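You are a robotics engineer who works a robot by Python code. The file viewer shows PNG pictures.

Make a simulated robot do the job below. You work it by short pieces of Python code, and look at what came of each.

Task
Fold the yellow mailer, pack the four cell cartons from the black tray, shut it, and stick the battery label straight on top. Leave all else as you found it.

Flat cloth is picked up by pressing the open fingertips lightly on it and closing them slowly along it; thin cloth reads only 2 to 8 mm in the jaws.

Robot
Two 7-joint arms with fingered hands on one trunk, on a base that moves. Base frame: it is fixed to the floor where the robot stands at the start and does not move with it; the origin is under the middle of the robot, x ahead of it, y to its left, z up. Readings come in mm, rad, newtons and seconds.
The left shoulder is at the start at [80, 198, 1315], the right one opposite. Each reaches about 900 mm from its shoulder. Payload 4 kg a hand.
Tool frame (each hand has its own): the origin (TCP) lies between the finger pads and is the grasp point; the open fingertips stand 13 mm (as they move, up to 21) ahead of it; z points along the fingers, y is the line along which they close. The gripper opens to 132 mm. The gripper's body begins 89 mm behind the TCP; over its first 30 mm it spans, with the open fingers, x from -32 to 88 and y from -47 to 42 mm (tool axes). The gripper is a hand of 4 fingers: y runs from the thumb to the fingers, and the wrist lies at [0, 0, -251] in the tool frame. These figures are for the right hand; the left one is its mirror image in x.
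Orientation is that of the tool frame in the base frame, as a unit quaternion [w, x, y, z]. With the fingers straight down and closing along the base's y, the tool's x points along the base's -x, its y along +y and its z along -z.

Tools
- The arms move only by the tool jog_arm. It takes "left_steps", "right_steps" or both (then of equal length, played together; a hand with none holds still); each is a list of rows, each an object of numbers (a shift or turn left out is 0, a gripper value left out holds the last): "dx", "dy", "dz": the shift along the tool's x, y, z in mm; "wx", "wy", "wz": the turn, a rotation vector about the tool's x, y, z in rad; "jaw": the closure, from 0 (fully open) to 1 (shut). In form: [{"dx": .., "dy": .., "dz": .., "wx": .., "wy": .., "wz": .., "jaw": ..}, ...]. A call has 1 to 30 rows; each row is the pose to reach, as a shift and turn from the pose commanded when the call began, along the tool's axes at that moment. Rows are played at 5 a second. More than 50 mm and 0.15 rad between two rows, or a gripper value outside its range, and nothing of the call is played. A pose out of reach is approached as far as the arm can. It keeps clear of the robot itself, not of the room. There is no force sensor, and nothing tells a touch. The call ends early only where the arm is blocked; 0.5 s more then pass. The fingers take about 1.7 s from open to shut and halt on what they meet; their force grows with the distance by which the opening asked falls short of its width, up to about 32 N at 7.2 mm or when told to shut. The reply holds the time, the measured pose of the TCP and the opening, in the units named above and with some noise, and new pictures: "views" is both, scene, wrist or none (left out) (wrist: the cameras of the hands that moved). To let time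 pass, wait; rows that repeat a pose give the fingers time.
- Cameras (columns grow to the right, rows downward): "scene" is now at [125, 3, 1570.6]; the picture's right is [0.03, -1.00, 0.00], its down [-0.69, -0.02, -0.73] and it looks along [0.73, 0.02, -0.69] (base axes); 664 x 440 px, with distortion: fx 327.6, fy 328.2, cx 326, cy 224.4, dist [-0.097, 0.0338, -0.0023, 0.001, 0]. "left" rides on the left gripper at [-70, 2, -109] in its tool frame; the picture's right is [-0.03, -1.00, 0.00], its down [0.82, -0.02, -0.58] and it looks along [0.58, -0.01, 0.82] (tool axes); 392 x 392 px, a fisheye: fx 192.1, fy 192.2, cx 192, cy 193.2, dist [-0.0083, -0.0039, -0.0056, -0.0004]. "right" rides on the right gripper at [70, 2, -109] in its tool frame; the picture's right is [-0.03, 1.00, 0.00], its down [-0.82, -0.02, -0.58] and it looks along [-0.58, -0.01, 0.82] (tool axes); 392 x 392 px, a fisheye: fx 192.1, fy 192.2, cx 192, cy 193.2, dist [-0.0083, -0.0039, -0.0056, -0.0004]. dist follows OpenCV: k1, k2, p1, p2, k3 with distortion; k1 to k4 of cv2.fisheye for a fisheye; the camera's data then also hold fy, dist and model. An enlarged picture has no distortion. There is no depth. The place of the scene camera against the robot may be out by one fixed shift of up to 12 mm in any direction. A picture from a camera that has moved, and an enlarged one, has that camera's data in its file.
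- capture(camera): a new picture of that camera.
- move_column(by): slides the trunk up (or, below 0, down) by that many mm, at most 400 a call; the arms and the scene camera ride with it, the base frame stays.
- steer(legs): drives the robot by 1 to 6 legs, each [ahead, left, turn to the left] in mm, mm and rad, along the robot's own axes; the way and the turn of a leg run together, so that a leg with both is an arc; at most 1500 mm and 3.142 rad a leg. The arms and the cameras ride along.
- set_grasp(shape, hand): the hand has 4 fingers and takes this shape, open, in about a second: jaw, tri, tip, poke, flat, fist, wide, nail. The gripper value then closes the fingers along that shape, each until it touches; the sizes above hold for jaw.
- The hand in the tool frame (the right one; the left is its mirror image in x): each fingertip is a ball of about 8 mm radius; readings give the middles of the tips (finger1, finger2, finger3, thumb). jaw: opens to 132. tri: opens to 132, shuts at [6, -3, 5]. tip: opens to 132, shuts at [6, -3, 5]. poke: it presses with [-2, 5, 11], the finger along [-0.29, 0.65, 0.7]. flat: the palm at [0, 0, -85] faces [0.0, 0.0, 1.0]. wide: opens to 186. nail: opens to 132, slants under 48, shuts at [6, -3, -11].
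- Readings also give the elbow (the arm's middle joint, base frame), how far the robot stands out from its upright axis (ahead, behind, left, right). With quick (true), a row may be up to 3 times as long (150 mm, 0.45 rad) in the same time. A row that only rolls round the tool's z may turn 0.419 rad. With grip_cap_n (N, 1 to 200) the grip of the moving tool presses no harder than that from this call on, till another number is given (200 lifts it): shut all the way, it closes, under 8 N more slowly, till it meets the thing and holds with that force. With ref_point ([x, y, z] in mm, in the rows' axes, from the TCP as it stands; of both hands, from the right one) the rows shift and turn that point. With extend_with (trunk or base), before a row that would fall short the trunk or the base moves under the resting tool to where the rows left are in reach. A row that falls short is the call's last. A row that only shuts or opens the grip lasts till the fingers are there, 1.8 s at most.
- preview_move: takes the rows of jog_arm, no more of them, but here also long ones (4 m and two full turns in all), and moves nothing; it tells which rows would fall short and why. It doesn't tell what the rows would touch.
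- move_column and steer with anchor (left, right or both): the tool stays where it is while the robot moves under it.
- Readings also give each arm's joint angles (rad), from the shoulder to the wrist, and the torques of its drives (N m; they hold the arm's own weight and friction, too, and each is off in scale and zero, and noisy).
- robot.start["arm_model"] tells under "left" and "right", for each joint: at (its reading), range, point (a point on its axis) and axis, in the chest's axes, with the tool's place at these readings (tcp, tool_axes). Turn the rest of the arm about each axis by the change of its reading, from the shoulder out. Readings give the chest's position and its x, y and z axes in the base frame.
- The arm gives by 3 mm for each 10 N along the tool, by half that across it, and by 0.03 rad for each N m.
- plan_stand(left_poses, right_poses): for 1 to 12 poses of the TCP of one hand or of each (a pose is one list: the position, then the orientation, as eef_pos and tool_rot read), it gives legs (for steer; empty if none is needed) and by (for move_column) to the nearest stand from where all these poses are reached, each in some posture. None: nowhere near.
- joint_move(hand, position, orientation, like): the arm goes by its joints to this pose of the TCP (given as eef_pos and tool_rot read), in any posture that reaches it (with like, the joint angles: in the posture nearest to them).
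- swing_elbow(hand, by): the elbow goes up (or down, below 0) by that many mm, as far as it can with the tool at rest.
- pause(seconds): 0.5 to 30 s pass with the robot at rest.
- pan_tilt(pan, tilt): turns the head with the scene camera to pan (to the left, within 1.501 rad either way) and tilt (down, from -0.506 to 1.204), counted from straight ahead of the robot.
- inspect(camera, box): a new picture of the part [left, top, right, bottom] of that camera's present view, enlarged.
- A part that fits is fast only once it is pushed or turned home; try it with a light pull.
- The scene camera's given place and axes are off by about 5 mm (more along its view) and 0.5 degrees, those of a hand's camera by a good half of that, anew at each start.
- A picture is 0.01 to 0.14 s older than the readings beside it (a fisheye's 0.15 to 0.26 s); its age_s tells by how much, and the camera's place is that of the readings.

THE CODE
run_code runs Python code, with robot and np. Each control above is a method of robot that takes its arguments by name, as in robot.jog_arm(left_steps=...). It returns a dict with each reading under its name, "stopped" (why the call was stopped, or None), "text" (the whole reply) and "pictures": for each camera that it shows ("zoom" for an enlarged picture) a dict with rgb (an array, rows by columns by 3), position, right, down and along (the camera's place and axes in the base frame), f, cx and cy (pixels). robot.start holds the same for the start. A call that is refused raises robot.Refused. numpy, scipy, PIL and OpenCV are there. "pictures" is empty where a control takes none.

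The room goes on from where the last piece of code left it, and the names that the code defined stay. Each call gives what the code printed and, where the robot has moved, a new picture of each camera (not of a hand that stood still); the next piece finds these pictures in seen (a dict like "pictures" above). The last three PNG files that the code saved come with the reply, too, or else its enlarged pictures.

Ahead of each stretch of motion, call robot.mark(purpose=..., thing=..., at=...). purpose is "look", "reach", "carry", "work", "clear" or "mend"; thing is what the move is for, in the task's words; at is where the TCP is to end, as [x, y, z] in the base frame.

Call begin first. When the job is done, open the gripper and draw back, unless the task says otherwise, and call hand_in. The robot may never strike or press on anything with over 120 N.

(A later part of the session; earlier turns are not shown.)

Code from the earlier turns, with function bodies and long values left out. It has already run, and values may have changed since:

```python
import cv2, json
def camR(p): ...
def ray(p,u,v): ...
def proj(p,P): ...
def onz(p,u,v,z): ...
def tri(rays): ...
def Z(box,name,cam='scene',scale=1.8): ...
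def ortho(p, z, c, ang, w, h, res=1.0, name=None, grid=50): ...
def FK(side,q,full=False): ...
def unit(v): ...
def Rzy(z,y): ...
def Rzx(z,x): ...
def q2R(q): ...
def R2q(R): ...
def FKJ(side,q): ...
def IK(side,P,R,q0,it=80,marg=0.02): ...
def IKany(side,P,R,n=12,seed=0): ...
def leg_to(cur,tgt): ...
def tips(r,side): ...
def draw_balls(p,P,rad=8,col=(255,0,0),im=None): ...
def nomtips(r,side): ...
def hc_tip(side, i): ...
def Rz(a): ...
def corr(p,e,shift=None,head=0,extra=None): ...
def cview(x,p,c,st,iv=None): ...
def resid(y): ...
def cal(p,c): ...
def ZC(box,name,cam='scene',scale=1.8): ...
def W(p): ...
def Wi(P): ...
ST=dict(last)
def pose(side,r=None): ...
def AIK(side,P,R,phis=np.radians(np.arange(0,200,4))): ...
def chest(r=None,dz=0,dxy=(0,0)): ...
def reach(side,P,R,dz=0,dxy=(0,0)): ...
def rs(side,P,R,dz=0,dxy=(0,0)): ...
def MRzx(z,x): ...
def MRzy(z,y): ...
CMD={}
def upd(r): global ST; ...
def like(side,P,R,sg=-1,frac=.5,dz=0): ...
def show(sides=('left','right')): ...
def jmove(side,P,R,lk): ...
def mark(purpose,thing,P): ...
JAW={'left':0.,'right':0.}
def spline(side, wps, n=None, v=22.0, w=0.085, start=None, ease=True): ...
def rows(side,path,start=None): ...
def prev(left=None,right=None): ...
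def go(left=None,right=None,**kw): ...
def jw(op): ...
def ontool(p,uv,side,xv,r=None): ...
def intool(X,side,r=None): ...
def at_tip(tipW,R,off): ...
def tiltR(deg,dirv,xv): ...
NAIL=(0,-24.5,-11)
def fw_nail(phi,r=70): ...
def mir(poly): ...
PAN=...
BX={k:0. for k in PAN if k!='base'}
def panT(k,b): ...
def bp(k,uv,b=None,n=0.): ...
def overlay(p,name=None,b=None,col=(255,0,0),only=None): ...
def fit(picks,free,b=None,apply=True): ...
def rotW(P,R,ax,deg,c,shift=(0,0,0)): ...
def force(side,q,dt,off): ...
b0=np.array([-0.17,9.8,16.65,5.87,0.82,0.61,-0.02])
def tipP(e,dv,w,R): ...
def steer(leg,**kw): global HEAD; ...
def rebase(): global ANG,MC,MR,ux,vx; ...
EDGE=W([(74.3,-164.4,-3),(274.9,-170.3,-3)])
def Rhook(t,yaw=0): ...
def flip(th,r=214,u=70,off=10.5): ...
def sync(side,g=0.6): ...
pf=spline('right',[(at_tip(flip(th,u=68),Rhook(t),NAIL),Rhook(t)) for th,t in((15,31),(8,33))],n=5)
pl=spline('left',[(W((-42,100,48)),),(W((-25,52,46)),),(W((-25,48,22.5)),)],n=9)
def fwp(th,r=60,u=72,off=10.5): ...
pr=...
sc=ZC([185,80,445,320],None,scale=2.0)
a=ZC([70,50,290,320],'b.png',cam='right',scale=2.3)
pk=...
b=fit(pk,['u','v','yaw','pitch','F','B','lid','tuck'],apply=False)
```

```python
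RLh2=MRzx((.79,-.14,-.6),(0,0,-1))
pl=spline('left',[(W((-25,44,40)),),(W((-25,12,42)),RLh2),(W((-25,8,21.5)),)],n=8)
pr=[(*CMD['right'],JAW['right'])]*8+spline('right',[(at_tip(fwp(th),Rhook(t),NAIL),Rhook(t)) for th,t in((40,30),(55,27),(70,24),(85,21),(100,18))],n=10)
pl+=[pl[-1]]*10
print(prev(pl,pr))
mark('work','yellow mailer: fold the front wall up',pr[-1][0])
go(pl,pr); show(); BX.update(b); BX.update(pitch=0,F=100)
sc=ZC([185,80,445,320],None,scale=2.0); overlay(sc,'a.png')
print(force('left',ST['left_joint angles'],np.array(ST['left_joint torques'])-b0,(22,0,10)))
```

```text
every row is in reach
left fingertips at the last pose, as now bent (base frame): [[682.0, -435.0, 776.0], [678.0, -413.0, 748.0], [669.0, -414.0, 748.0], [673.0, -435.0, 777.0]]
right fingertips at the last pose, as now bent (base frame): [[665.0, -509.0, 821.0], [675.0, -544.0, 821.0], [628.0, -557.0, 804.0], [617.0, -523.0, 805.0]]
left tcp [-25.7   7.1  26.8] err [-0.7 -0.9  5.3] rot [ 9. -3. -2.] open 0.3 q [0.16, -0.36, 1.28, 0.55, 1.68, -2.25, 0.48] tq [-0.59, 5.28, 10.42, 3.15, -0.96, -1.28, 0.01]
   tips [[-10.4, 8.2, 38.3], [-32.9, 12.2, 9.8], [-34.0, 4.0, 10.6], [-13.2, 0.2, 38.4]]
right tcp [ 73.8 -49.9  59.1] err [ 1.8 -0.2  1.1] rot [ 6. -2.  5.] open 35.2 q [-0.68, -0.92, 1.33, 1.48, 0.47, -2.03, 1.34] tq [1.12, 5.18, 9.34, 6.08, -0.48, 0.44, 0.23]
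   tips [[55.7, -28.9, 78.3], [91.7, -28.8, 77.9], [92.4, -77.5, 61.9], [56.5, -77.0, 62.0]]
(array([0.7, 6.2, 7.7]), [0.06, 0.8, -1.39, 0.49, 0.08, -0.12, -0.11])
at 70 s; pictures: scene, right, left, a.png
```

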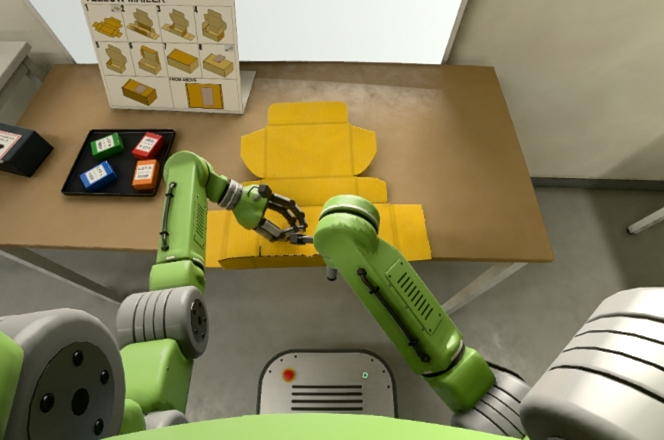

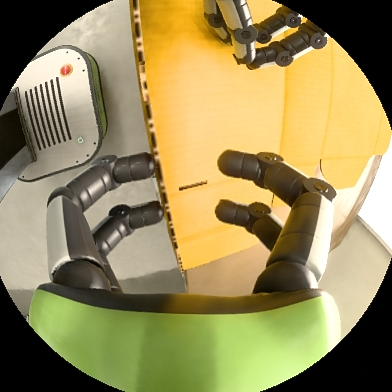

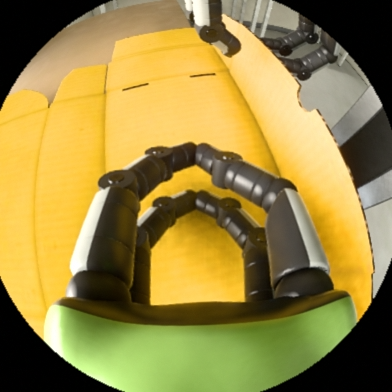

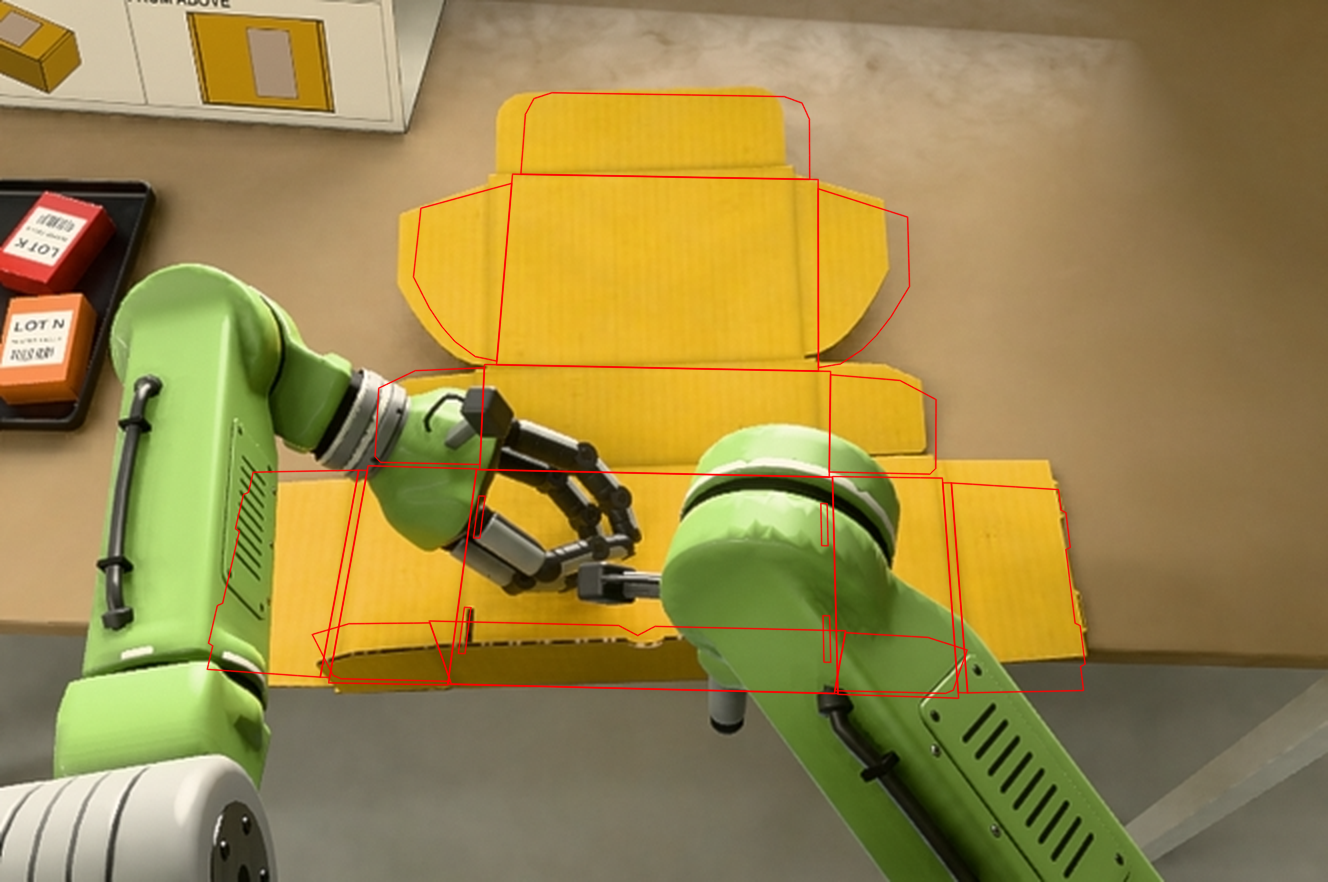

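```python
a=ZC([90,0,330,290],None,cam='right',scale=2.3)
pk=[(sc,'base',(-114.4,-24.8),(471,609)),(sc,'iR',(271.7,-70.7),(1085,657)),(sc,'iR',(271.7,70.7),(1049,460)),(sc,'oL',(-194.5,-77.6),(335,691)),
(sc,'eBR',(190,131),(922,381)),(sc,'B',(118.3,149.3),(816,359)),(sc,'wR',(173.5,269.7),(883,199)),(sc,'wL',(-173.5,269.7),(399,215)),(sc,'lid',(110,299),(792,165)),(sc,'lid',(-110,299),(489,175)),(sc,'tuck',(0,365),(637,90)),(sc,'F',(0,-138.7),(648,645)),(sc,'F',(-118.3,-149),(440,646))]
b=fit(pk,['u','v','yaw','F','B','lid','tuck']); overlay(a,'b.png'); overlay(sc,'a.png')
from matplotlib.path import Path as MPath
GRID={}
for k,v in PAN.items():
    pl_=np.array(v[3],float); g=np.stack(np.meshgrid(np.arange(pl_[:,0].min(),pl_[:,0].max(),5),np.arange(pl_[:,1].min(),pl_[:,1].max(),5)),-1).reshape(-1,2)
    g=g[MPath(pl_).contains_points(g)]; e=np.vstack([np.linspace(pl_[i],pl_[(i+1)%len(pl_)],int(np.linalg.norm(pl_[i]-pl_[(i+1)%len(pl_)])/3)+2) for i in range(len(pl_))])
    GRID[k]=np.c_[np.vstack([g,e]),np.full(len(g)+len(e),-1.2)]
SHAPE={'left':'jaw','right':'nail'}
def chain(shape,j):
    op=132*(1-j); t=op/132
    c=np.array([[34,-95],[36+28*t,-41-9*t*t],[21+55*t,-11-7*t],[8+op/2,5.3]])
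    if shape=='nail' and op<48: y=8+op/2; c=np.array([[34,-95],[y+35.5,-51],[y+22.5,-18],[y,-11]])
    return c
def caps(side,P,R,j,shape=None,elbow=None):
    c=chain(shape or SHAPE[side],j); m=1 if side=='right' else -1; o=[]
    for x in(18,-18):
        for sy in(1,-1):
            for i,(n,r) in enumerate((('prox',11),('mid',10),('tip',8))): o.append((n+('+' if sy>0 else '-'),(x,sy*c[i,0],c[i,1]),(x,sy*c[i+1,0],c[i+1,1]),r))
    o+=[('palm',(x,-28,-108),(x,28,-108),20) for x in(-15,15)]+[('body',(0,-12,-125),(0,12,-125),35),('neck',(0,0,-130),(0,0,-190),36),('wrist',(0,0,-215),(0,0,-251),52),('cam',(m*30,0,-125),(m*73,2,-115),18)]
    o=[(n,P+R@np.array(a_,float),P+R@np.array(b_,float),r) for n,a_,b_,r in o]
    if elbow is not None: o.append(('forearm',P-251*R[:,2],np.array(elbow),58))
    return o
def segd(X,A,B):
    d=B-A; t=np.clip((X-A)@d/(d@d),0,1); return np.linalg.norm(X-A-t[:,None]*d,axis=1)
def clear(side,P,R,j,b=None,shape=None,elbow=None,lim=12,skip=()):
    b=b or BX; out={}; cs=caps(side,P,R,j,shape,elbow)
    for k in PAN:
        if k in skip: continue
        Rk,t=panT(k,b); X=W(GRID[k]@Rk.T+t)
        ds=[(segd(X,A,B).min()-r-1.2,n) for n,A,B,r in cs]
        for grp in (lambda n:n[:3]=='tip',lambda n:n[:3]!='tip'):
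            d,n=min(x for x in ds if grp(x[1]))
            if d<lim: out[k+':'+n]=round(float(d))
    d,n=min((min(A[2],B[2])-r-740.3,n) for n,A,B,r in cs if (Wi(A)[1]>Wi(EDGE[0])[1]-r or Wi(B)[1]>Wi(EDGE[0])[1]-r) or n=='wrist')
    if d<lim: out['table:'+n]=round(float(d))
    return out
def handgap(l,r,ls=None,rs_=None):
    best=(1e9,)
    for n,A,B,ra in caps('left',*l,ls):
        X=np.linspace(A,B,8)
        for m,C,D,rb in caps('right',*r,rs_):
            d=segd(X,C,D).min()-ra-rb
            if d<best[0]: best=(round(float(d)),n,m)
    return best
for F in(110,120,130,140): print(F,clear('left',*pose('left'),1.0,dict(BX,F=F),elbow=ST['left_elbow'],skip=('base',)))
```

```text
{'u': 1.8, 'v': 5.7, 'yaw': 4.0, 'F': 88.9, 'B': 13.9, 'lid': -0.5, 'tuck': -0.4} res [1, 0, 2, -2, 0, 0, 2, 2, -1, 0, 0, 0, 0, 1, 0, -1, 1, 1, -1, 0, 2, 0, -1, 0, -4, 0]
Traceback (most recent call last):
  File "code45", line 6, in <module>
    from matplotlib.path import Path as MPath
ModuleNotFoundError: No module named 'matplotlib'
at 70 s; pictures: b.png, a.png
```

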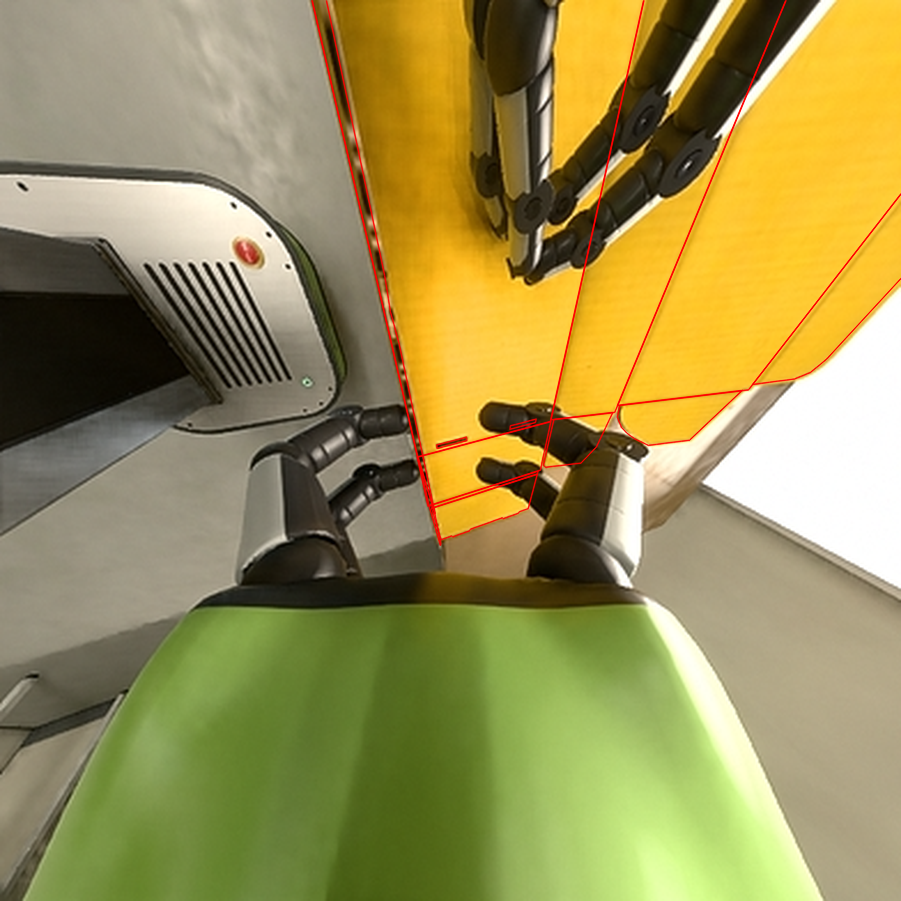

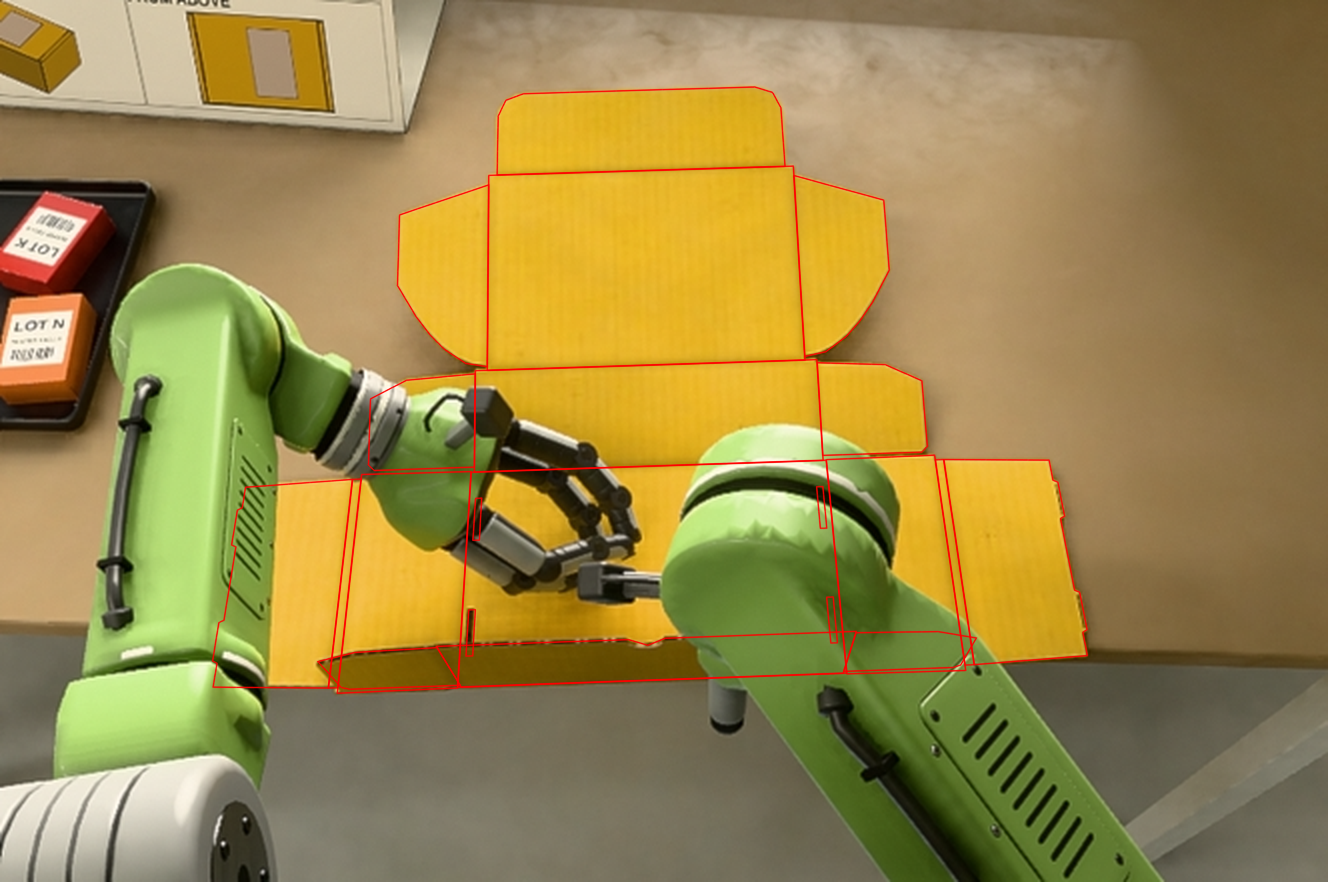

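```python
GRID={}
for k,v in PAN.items():
    pl_=np.array(v[3],float); g=np.stack(np.meshgrid(np.arange(pl_[:,0].min(),pl_[:,0].max(),5),np.arange(pl_[:,1].min(),pl_[:,1].max(),5)),-1).reshape(-1,2)
    g=g[[cv2.pointPolygonTest(pl_.astype(np.float32),(float(x_),float(y_)),False)>=0 for x_,y_ in g]]; e=np.vstack([np.linspace(pl_[i],pl_[(i+1)%len(pl_)],int(np.linalg.norm(pl_[i]-pl_[(i+1)%len(pl_)])/3)+2) for i in range(len(pl_))])
    GRID[k]=np.c_[np.vstack([g,e]),np.full(len(g)+len(e),-1.2)]
SHAPE={'left':'jaw','right':'nail'}
def chain(shape,j):
    op=132*(1-j); t=op/132
    c=np.array([[34,-95],[36+28*t,-41-9*t*t],[21+55*t,-11-7*t],[8+op/2,5.3]])
    if shape=='nail' and op<48: y=8+op/2; c=np.array([[34,-95],[y+35.5,-51],[y+22.5,-18],[y,-11]])
    return c
def caps(side,P,R,j,shape=None,elbow=None):
    c=chain(shape or SHAPE[side],j); m=1 if side=='right' else -1; o=[]
    for x in(18,-18):
        for sy in(1,-1):
            for i,(n,r) in enumerate((('prox',11),('mid',10),('tip',8))): o.append((n+('+' if sy>0 else '-'),(x,sy*c[i,0],c[i,1]),(x,sy*c[i+1,0],c[i+1,1]),r))
    o+=[('palm',(x,-28,-108),(x,28,-108),20) for x in(-15,15)]+[('body',(0,-12,-125),(0,12,-125),35),('neck',(0,0,-130),(0,0,-190),36),('wrist',(0,0,-215),(0,0,-251),52),('cam',(m*30,0,-125),(m*73,2,-115),18)]
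    o=[(n,P+R@np.array(a_,float),P+R@np.array(b_,float),r) for n,a_,b_,r in o]
    if elbow is not None: o.append(('forearm',P-251*R[:,2],np.array(elbow),58))
    return o
def segd(X,A,B):
    d=B-A; t=np.clip((X-A)@d/(d@d),0,1); return np.linalg.norm(X-A-t[:,None]*d,axis=1)
def clear(side,P,R,j,b=None,shape=None,elbow=None,lim=12,skip=()):
    b=b or BX; out={}; cs=caps(side,P,R,j,shape,elbow)
    for k in PAN:
        if k in skip: continue
        Rk,t=panT(k,b); X=W(GRID[k]@Rk.T+t)
        ds=[(segd(X,A,B).min()-r-1.2,n) for n,A,B,r in cs]
        for grp in (lambda n:n[:3]=='tip',lambda n:n[:3]!='tip'):
            d,n=min(x for x in ds if grp(x[1]))
            if d<lim: out[k+':'+n]=round(float(d))
    ev=(Wi(EDGE[0]),Wi(EDGE[1])); best=(1e9,'')
    for n,A,B,r in cs:
        for X in Wi(np.linspace(A,B,6)):
            e=np.interp(X[0],[-2000,2000],[ev[0][1]+(ev[1][1]-ev[0][1])/(ev[1][0]-ev[0][0])*(z-ev[0][0]) for z in(-2000,2000)])
            d=np.hypot(max(e-X[1],0),max(X[2]+3,-0 if X[1]<e else -99))*(1 if X[2]>-3 or X[1]<e else -1)-r
            if d<best[0]: best=(d,n)
    if best[0]<lim: out['table:'+best[1]]=round(float(best[0]))
    return out
def handgap(l,r,ls=None,rs_=None):
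    best=(1e9,)
    for n,A,B,ra in caps('left',*l,ls):
        X=np.linspace(A,B,8)
        for m,C,D,rb in caps('right',*r,rs_):
            d=segd(X,C,D).min()-ra-rb
            if d<best[0]: best=(round(float(d)),n,m)
    return best
for F in(110,120,130,140): print(F,clear('left',*pose('left'),1.0,dict(BX,F=F),elbow=ST['left_elbow'],skip=('base',)))
def on(k,uv,b,off=10.5): return bp(k,uv,b,-off)
for F in(100,115,125,135,145):
  for u in(45,60):
    R=Rhook(15,4); P=at_tip(on('F',(u,-76.5-62),dict(BX,F=F)),R,NAIL)
    print(F,u,clear('right',P,R,jw(36),dict(BX,F=F)),handgap((*pose('left'),1.0),(P,R,jw(36))))
```

```text
110 {'table:tip-': 4}
120 {'F:prox-': 3, 'table:tip-': 4}
130 {'F:tip-': 7, 'F:mid-': -3, 'eFL:prox-': 10, 'table:tip-': 4}
140 {'F:tip-': -5, 'F:mid-': -8, 'eFL:prox-': 7, 'table:tip-': 4}
100 45 {'F:tip-': 2} (44, 'tip-', 'tip+')
100 60 {'F:tip-': 2} (55, 'tip-', 'tip+')
115 45 {'F:tip-': 1} (39, 'tip+', 'tip+')
115 60 {'F:tip-': 1} (51, 'tip+', 'tip+')
125 45 {'F:tip-': 1} (34, 'tip+', 'tip+')
125 60 {'F:tip-': 1} (46, 'tip+', 'tip+')
135 45 {'F:tip-': 1} (30, 'tip+', 'tip+')
135 60 {'F:tip-': 1} (43, 'tip+', 'tip+')
145 45 {'F:tip-': 1} (28, 'tip+', 'tip+')
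145 60 {'F:tip-': 1} (41, 'tip+', 'tip+')
at 70 s; pictures: none, as the robot has not moved
```

```python
def fwpose(F,u,t,r=62,off=9.0): 
    R=Rhook(t,BX['yaw']); return (at_tip(on('F',(u,-76.5-r),dict(BX,F=F),off),R,NAIL),R)
pl=spline('left',[(W((-25,8,19.5)),)],n=2)
pr=spline('right',[fwpose(89,55,17),fwpose(100,46,15),fwpose(112,45,15),fwpose(124,45,15)],n=8)
mark('work','yellow mailer: overfold the front wall',pr[-1][0])
go(pl,pr); show()
a0=ZC([90,0,330,190],None,cam='right',scale=2.3); sc0=ZC([185,80,445,320],None,scale=2.0); b_=dict(BX,F=123)
overlay(a0,'b.png',b_); overlay(sc0,'c.png',b_)
pr=spline('right',[fwpose(105,45,15),fwpose(90,45,15),fwpose(72,45,18)],n=7)
go(None,pr); show()
sc=ZC([185,80,445,320],None,scale=2.0); BX['F']=80; overlay(sc,'a.png')
```

```text
left tcp [-25.7   7.4  26.7] err [-0.7 -0.6  7.2] rot [ 8. -3. -1.] open 0.3 q [0.16, -0.36, 1.27, 0.55, 1.68, -2.25, 0.48] tq [0.74, 4.94, 9.67, 2.72, -1.75, -1.43, 0.0]
   tips [[-10.4, 8.6, 38.2], [-32.4, 11.1, 9.2], [-34.0, 4.3, 10.5], [-13.2, 0.5, 38.4]]
right tcp [ 48.3 -14.2  55.5] err [-0.  -0.3  3. ] rot [ 7. 10.  3.] open 36.3 q [-0.62, -0.71, 1.34, 1.28, 0.55, -2.05, 1.24] tq [1.66, 6.88, 9.49, 5.85, -0.94, 0.16, 0.1]
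   tips [[28.9, 6.5, 73.8], [64.8, 9.0, 73.0], [68.7, -40.7, 58.9], [32.4, -43.0, 59.1]]
left tcp [-25.7   7.4  26.7] err [-0.7 -0.6  7.2] rot [ 8. -3. -1.] open 0.3 q [0.16, -0.36, 1.28, 0.55, 1.68, -2.25, 0.48] tq [0.34, 4.5, 9.71, 2.68, -1.68, -1.2, -0.03]
   tips [[-10.4, 8.6, 38.2], [-32.4, 11.1, 9.2], [-34.0, 4.3, 10.5], [-13.2, 0.5, 38.4]]
right tcp [ 53.7 -68.9  53.1] err [ 1.6 -0.3 -0.6] rot [7. 7. 3.] open 35.8 q [-0.76, -0.94, 1.33, 1.48, 0.45, -1.99, 1.34] tq [1.1, 4.2, 8.67, 5.41, -0.28, -0.04, 0.07]
   tips [[34.3, -49.1, 72.5], [70.2, -46.6, 71.8], [74.0, -95.5, 55.2], [37.8, -97.8, 55.2]]
at 74 s; pictures: scene, right, b.png, c.png, a.png
```

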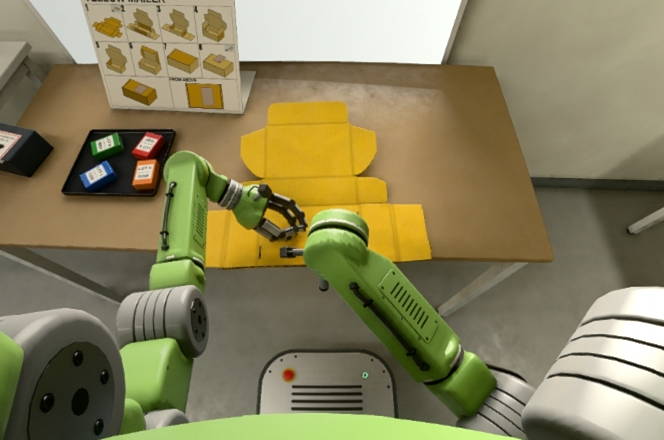

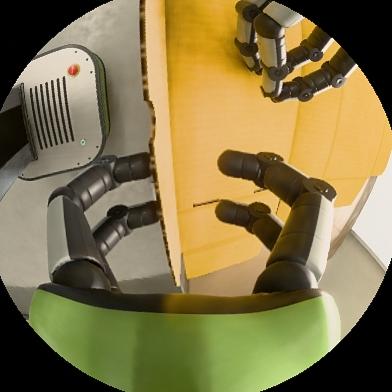

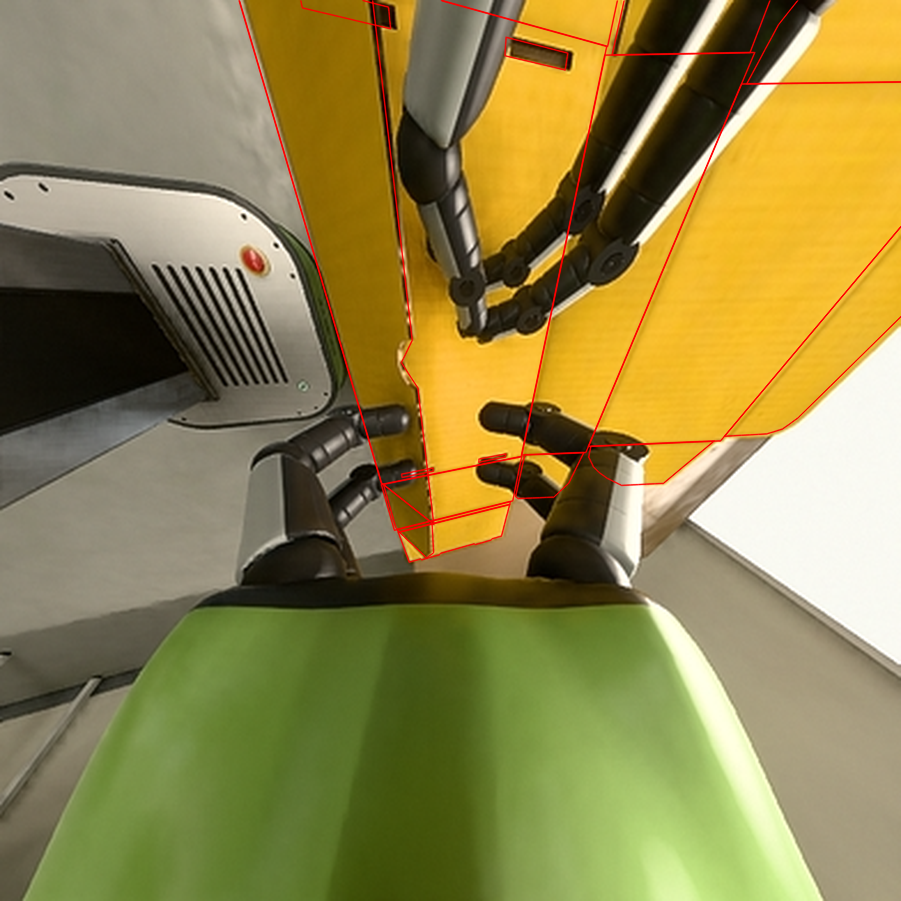

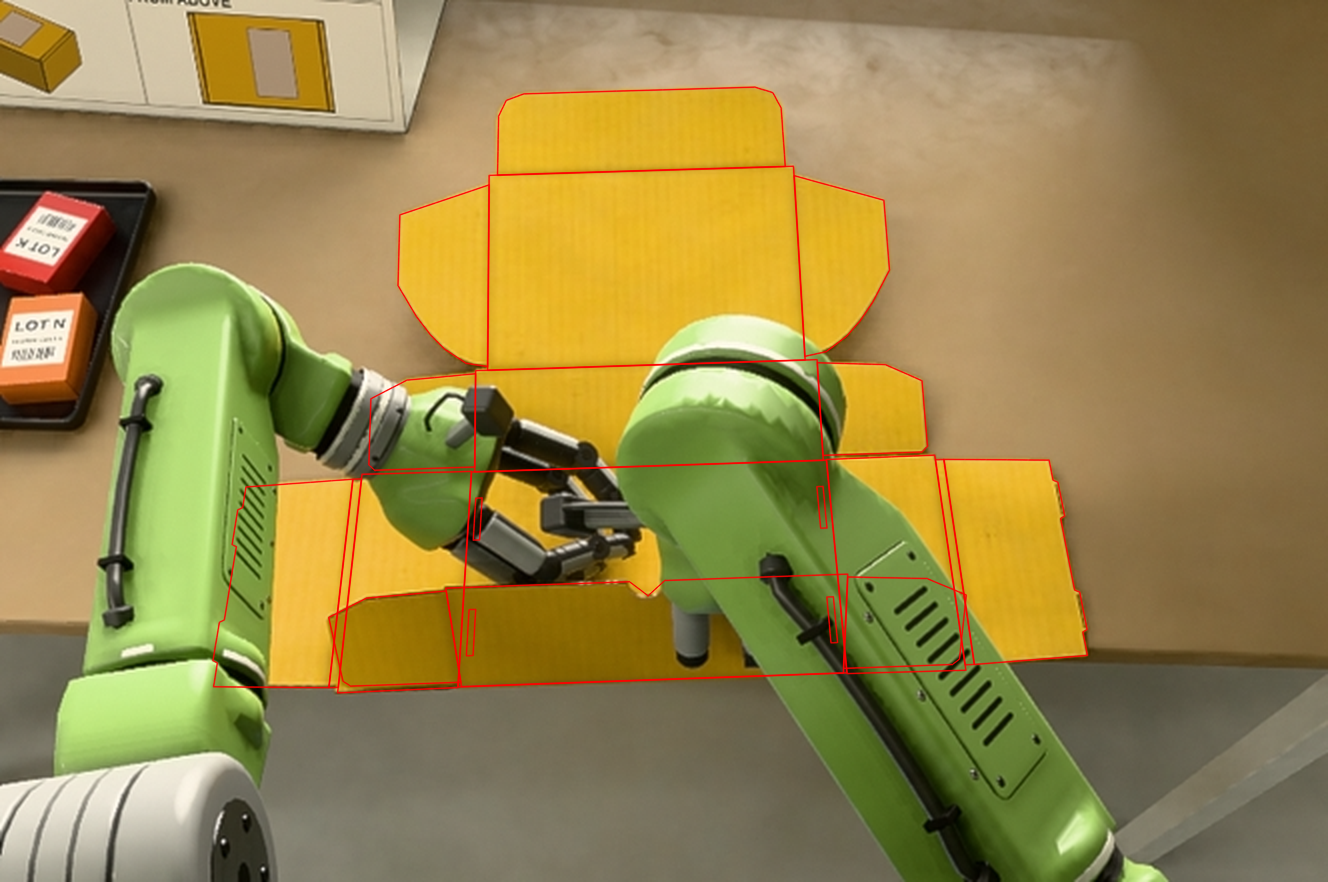

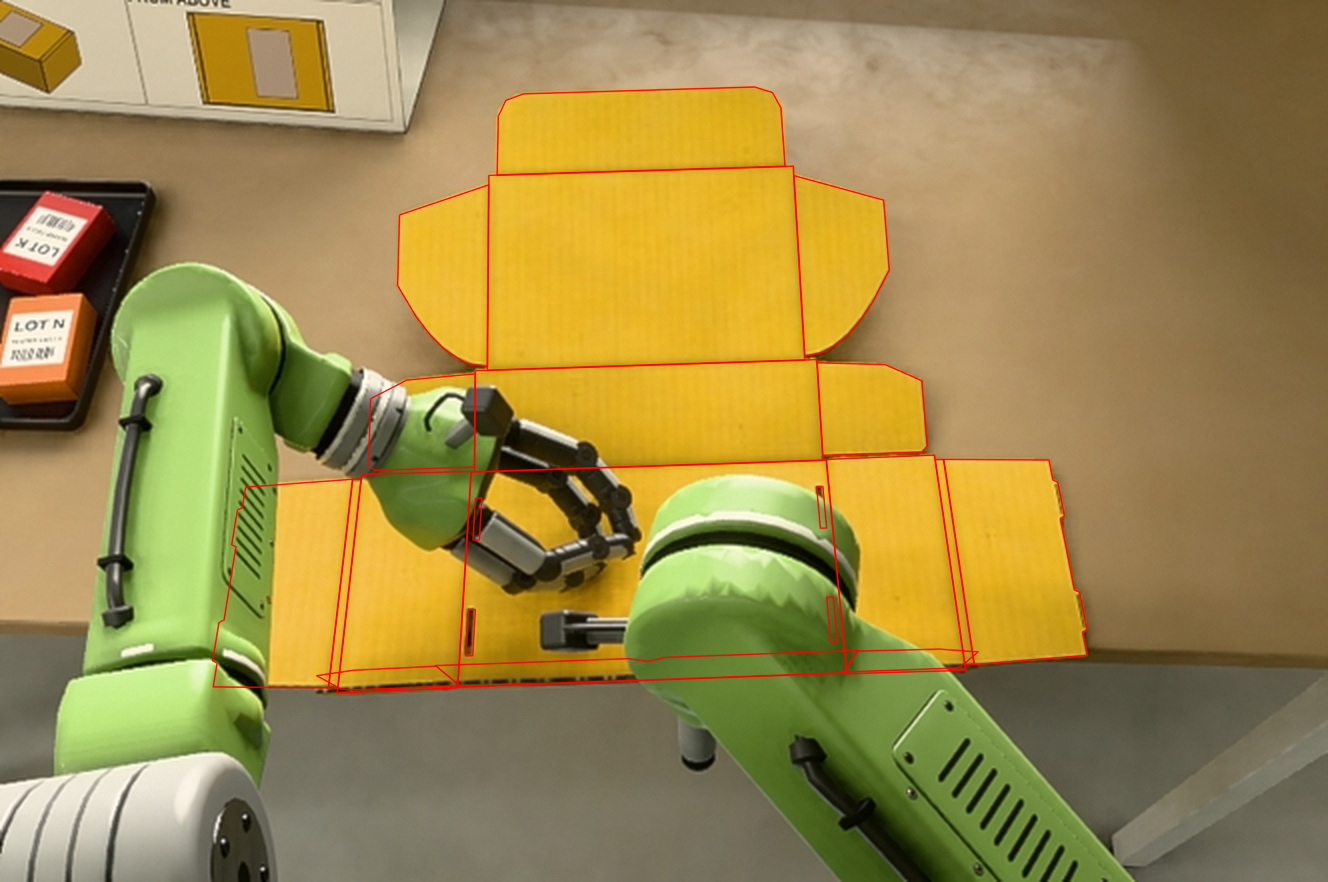

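```python
pr=spline('right',[fwpose(58,45,20),fwpose(44,45,22)],n=4)
go(None,pr); show()
sc=ZC([185,80,445,320],None,scale=2.0); BX['F']=50; overlay(sc,'a.png')
a=ZC([90,0,290,290],None,cam='right',scale=2.3); overlay(a,'b.png')
```

```text
left tcp [-25.7   7.4  26.7] err [-0.7 -0.6  7.2] rot [10. -3.  2.] open 0.3 q [0.16, -0.36, 1.28, 0.55, 1.68, -2.25, 0.48] tq [-0.02, 5.04, 9.1, 2.5, -1.69, -1.1, -0.03]
   tips [[-10.3, 8.6, 38.2], [-32.3, 11.1, 9.2], [-33.9, 4.3, 10.5], [-13.1, 0.5, 38.3]]
right tcp [ 54.5 -94.3  37.5] err [ 0.9 -2.8  1.6] rot [11.  2. -1.] open 35.9 q [-0.88, -1.02, 1.25, 1.58, 0.3, -1.87, 1.41] tq [1.1, 2.43, 7.14, 5.89, -0.27, 0.02, 0.07]
   tips [[35.3, -75.9, 58.3], [71.2, -73.5, 57.8], [74.8, -121.1, 37.6], [38.6, -123.3, 37.5]]
at 75 s; pictures: scene, right, a.png, b.png
```

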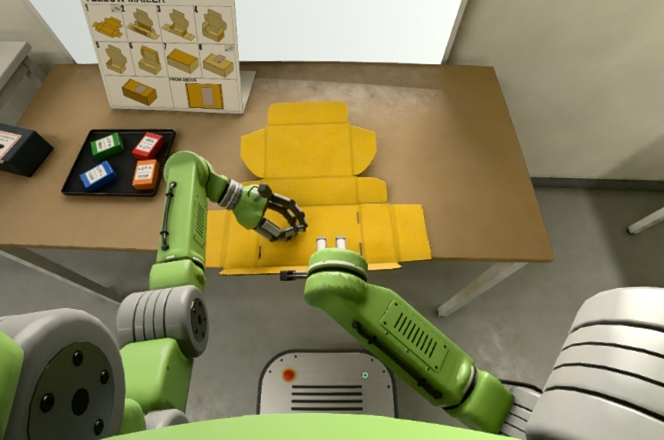

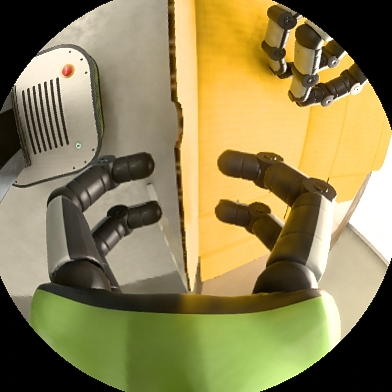

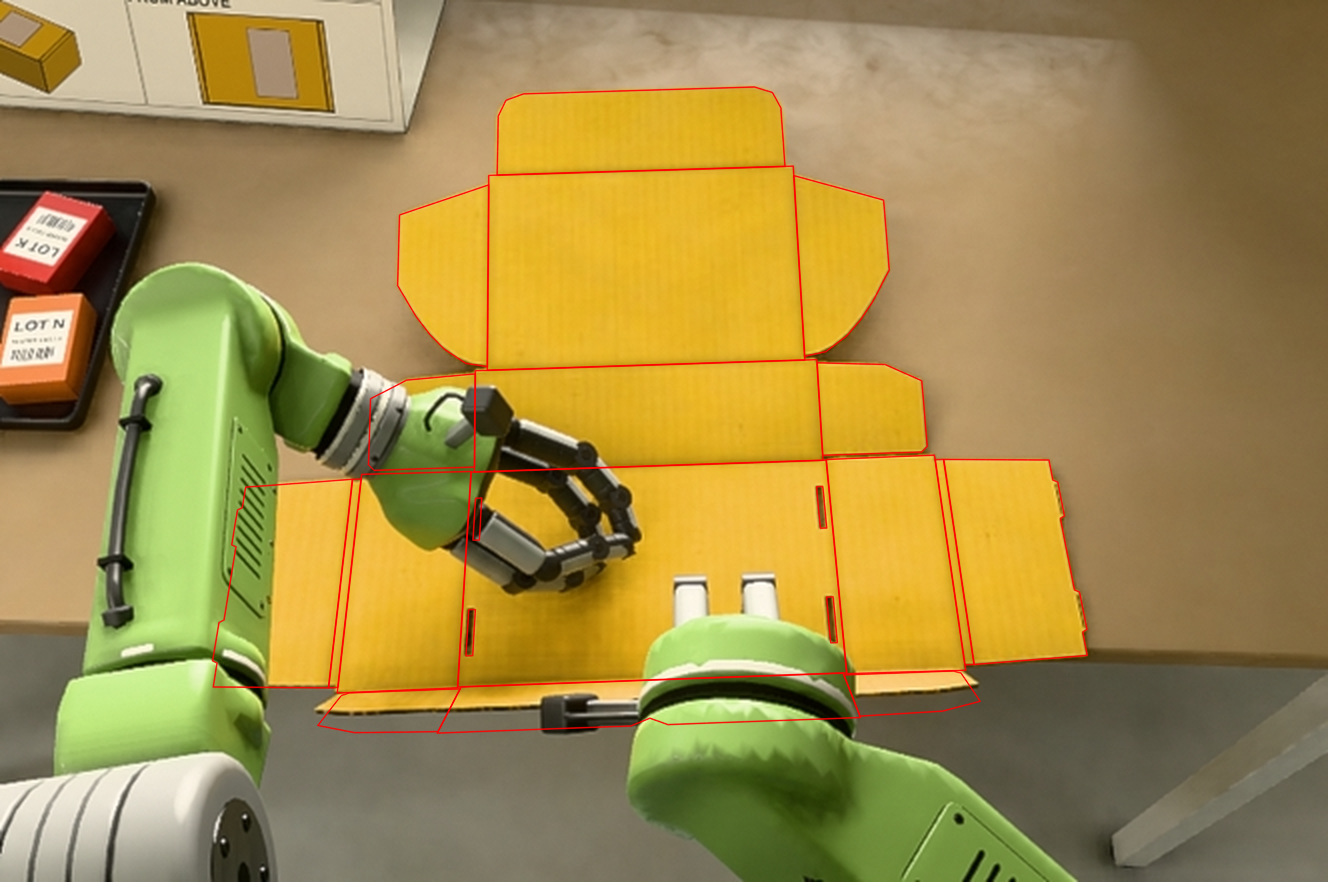

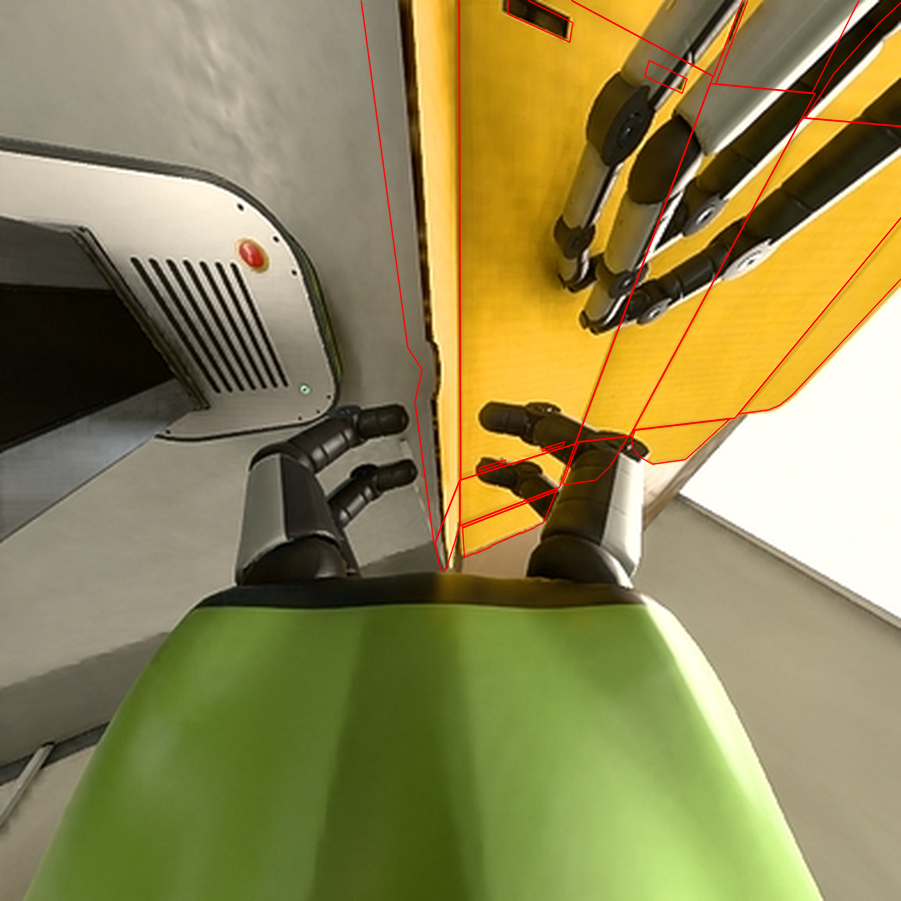

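```python
fit([(sc,'eFL',(-190,-131.3),(315,712)),(sc,'eFR',(190,-131.3),(977,684)),(a,'F',(0,-138.7),(438,375))],['F'])
PLb=W((-35,52,20))
for F in(150,165,175): print(F,clear('left',PLb+[0,0,6.5],RLh2,1.0,dict(BX,F=F),skip=('base',)))
for F in(150,165,172):
    P,R=fwpose(F,40,8,r=58); print(F,clear('right',P,R,jw(36),dict(BX,F=F)),handgap((PLb+[0,0,6.5],RLh2,1.0),(P,R,jw(36))))
pl=spline('left',[(W((-26,12,36)),),(W((-35,49,37)),),(PLb,)],n=7)
pr=[(*CMD['right'],JAW['right'])]*5+spline('right',[fwpose(60,42,20),fwpose(80,40,18),fwpose(100,40,15),fwpose(118,40,13),fwpose(135,40,10,r=60),fwpose(150,40,8,r=58)],n=13)
pl+=[pl[-1]]*11
print(prev(pl,pr))
```

```text
{'F': 57.9} res [1, 0, 3, 4, 3, -5]
150 {'B:tip+': 9, 'B:mid+': 9, 'table:tip+': 4}
165 {'B:tip+': 9, 'B:mid+': 9, 'table:tip+': 4}
175 {'B:tip+': 9, 'B:mid+': 9, 'table:tip+': 4}
150 {'F:tip-': -1} (26, 'tip+', 'mid+')
165 {'F:tip-': -1, 'F:mid-': 7} (21, 'tip+', 'mid+')
172 {'base:tip-': 9, 'base:mid-': 11, 'F:tip-': -1, 'F:mid-': 4} (21, 'tip+', 'mid+')
every row is in reach
left fingertips at the last pose, as now bent (base frame): [[722.0, -414.0, 775.0], [717.0, -392.0, 747.0], [709.0, -392.0, 747.0], [712.0, -414.0, 775.0]]
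right fingertips at the last pose, as now bent (base frame): [[709.0, -463.0, 789.0], [721.0, -497.0, 789.0], [673.0, -515.0, 781.0], [661.0, -481.0, 782.0]]
at 75 s; pictures: scene
```

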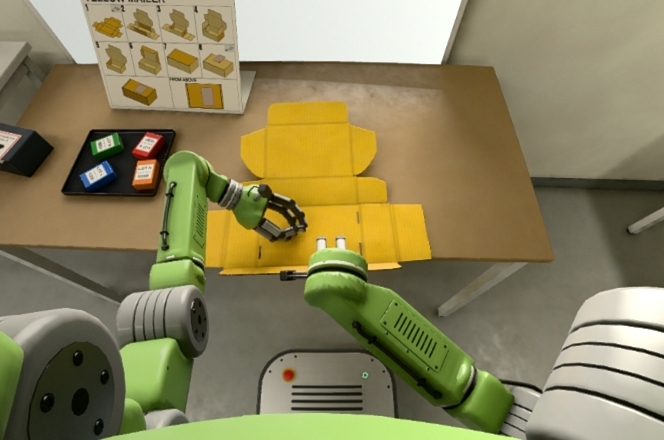

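```python
mark('work','yellow mailer: overfold the front wall',pr[-1][0])
go(pl,pr); show(); BX['F']=150
sc=ZC([185,80,445,320],None,scale=2.0); overlay(sc,'a.png')
a=ZC([90,0,290,290],None,cam='right',scale=2.3); overlay(a,'b.png')
```

```text
left tcp [-35.4  54.2  26.5] err [-0.4  2.2  6.5] rot [12. -4. -2.] open 0.3 q [0.17, -0.11, 1.12, 0.43, 1.66, -2.22, 0.45] tq [-0.19, 6.18, 9.59, 2.68, -1.41, -1.81, 0.04]
   tips [[-20.1, 55.2, 38.0], [-43.2, 60.0, 10.1], [-43.7, 51.1, 10.3], [-22.9, 47.2, 38.1]]
right tcp [43.   3.2 37.6] err [ 0.9 -0.2  7.9] rot [4. 3. 1.] open 37.5 q [-0.56, -0.55, 1.34, 1.04, 0.66, -2.11, 1.23] tq [2.77, 7.26, 6.52, 2.8, -1.09, 0.8, 0.2]
   tips [[23.4, 26.1, 52.9], [59.3, 28.5, 52.4], [62.6, -23.0, 45.6], [26.0, -25.3, 45.5]]
at 79 s; pictures: scene, right, left, a.png, b.png
```

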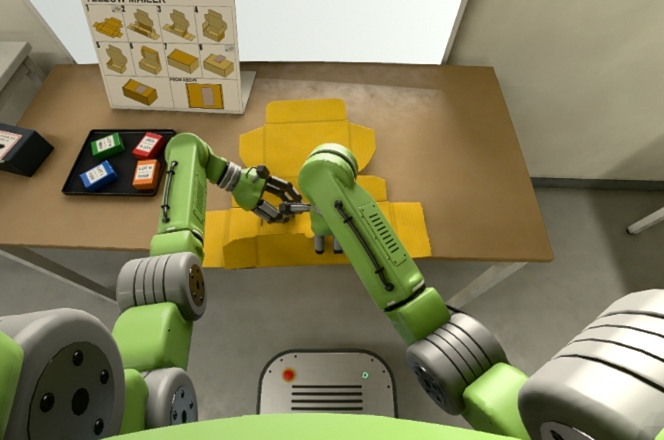

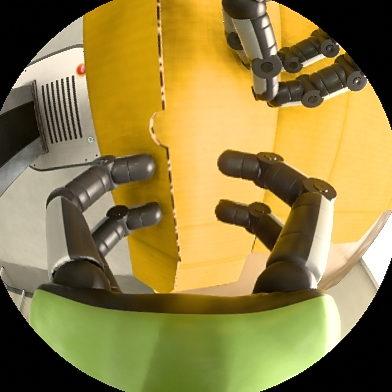

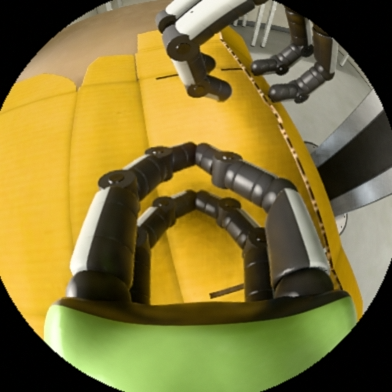

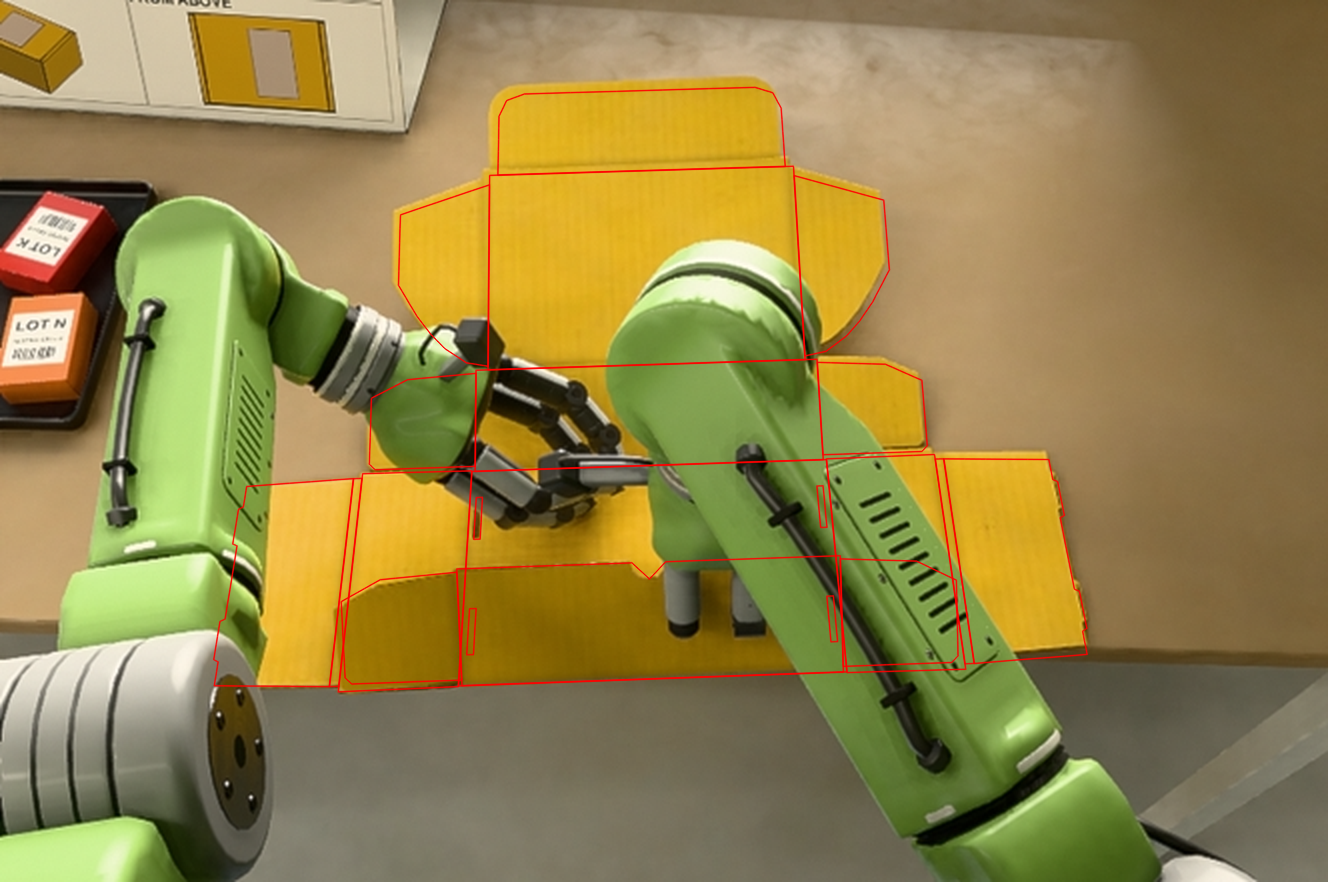

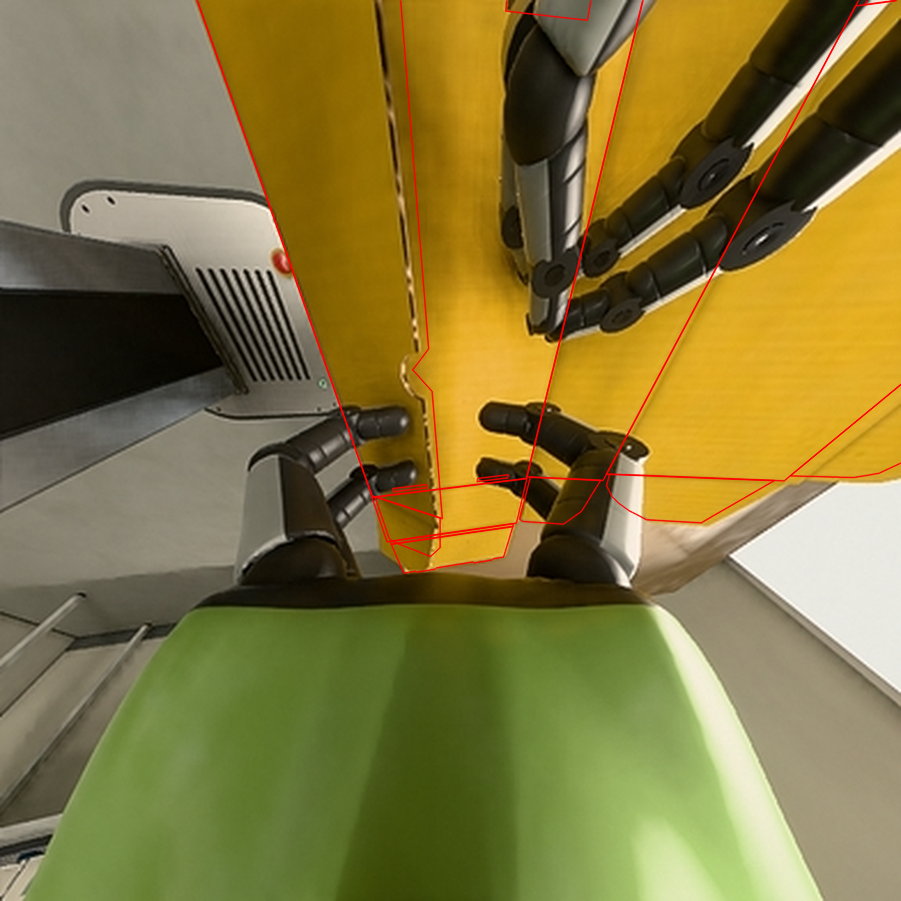

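```python
fit([(a,'F',(0,-138.7),(400,372)),(a,'F',(10.4,-149),(421,399)),(a,'F',(-10.4,-149),(418,352)),(a,'eFR',(190,-131.3),(428,568)),(sc,'F',(-118.3,-149),(456,573)),(sc,'oL',(-194.5,-77.6),(339,694)),(sc,'iR',(271.7,70.7),(1046,452)),(sc,'iR',(271.7,-70.7),(1085,649))],['F','u','v','yaw'])
pr=spline('right',[fwpose(130,40,10,r=60),fwpose(110,42,14),fwpose(90,45,16),fwpose(70,48,19),fwpose(55,50,21)],n=9)
go(None,pr); show(); BX['F']=68
sc=ZC([185,80,445,320],None,scale=2.0); overlay(sc,'a.png')
a=ZC([90,0,290,290],None,cam='right',scale=2.3); overlay(a,'b.png')
```

```text
{'F': 140.5, 'u': 1.5, 'v': 6.6, 'yaw': 4.6} res [2, 3, 0, 0, -2, 1, 0, -5, -4, 0, 0, -1, 0, 2, 1, -1]
left tcp [-35.3  54.6  26.5] err [-0.3  2.6  6.5] rot [ 9.  1. -1.] open 0.3 q [0.17, -0.11, 1.13, 0.42, 1.67, -2.23, 0.45] tq [0.3, 7.13, 9.34, 2.37, -1.71, -1.17, -0.01]
   tips [[-19.9, 55.7, 37.9], [-42.3, 58.9, 9.2], [-43.6, 51.4, 10.3], [-22.7, 47.6, 38.1]]
right tcp [ 60.8 -80.3  44.8] err [2.  1.4 0.3] rot [4. 4. 1.] open 36.0 q [-0.81, -0.98, 1.23, 1.6, 0.37, -1.92, 1.35] tq [0.68, 2.8, 7.58, 5.41, -0.25, -0.05, 0.14]
   tips [[41.3, -61.7, 65.1], [77.1, -58.8, 64.6], [80.7, -107.4, 45.1], [44.8, -110.0, 46.0]]
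at 82 s; pictures: scene, right, a.png, b.png
```

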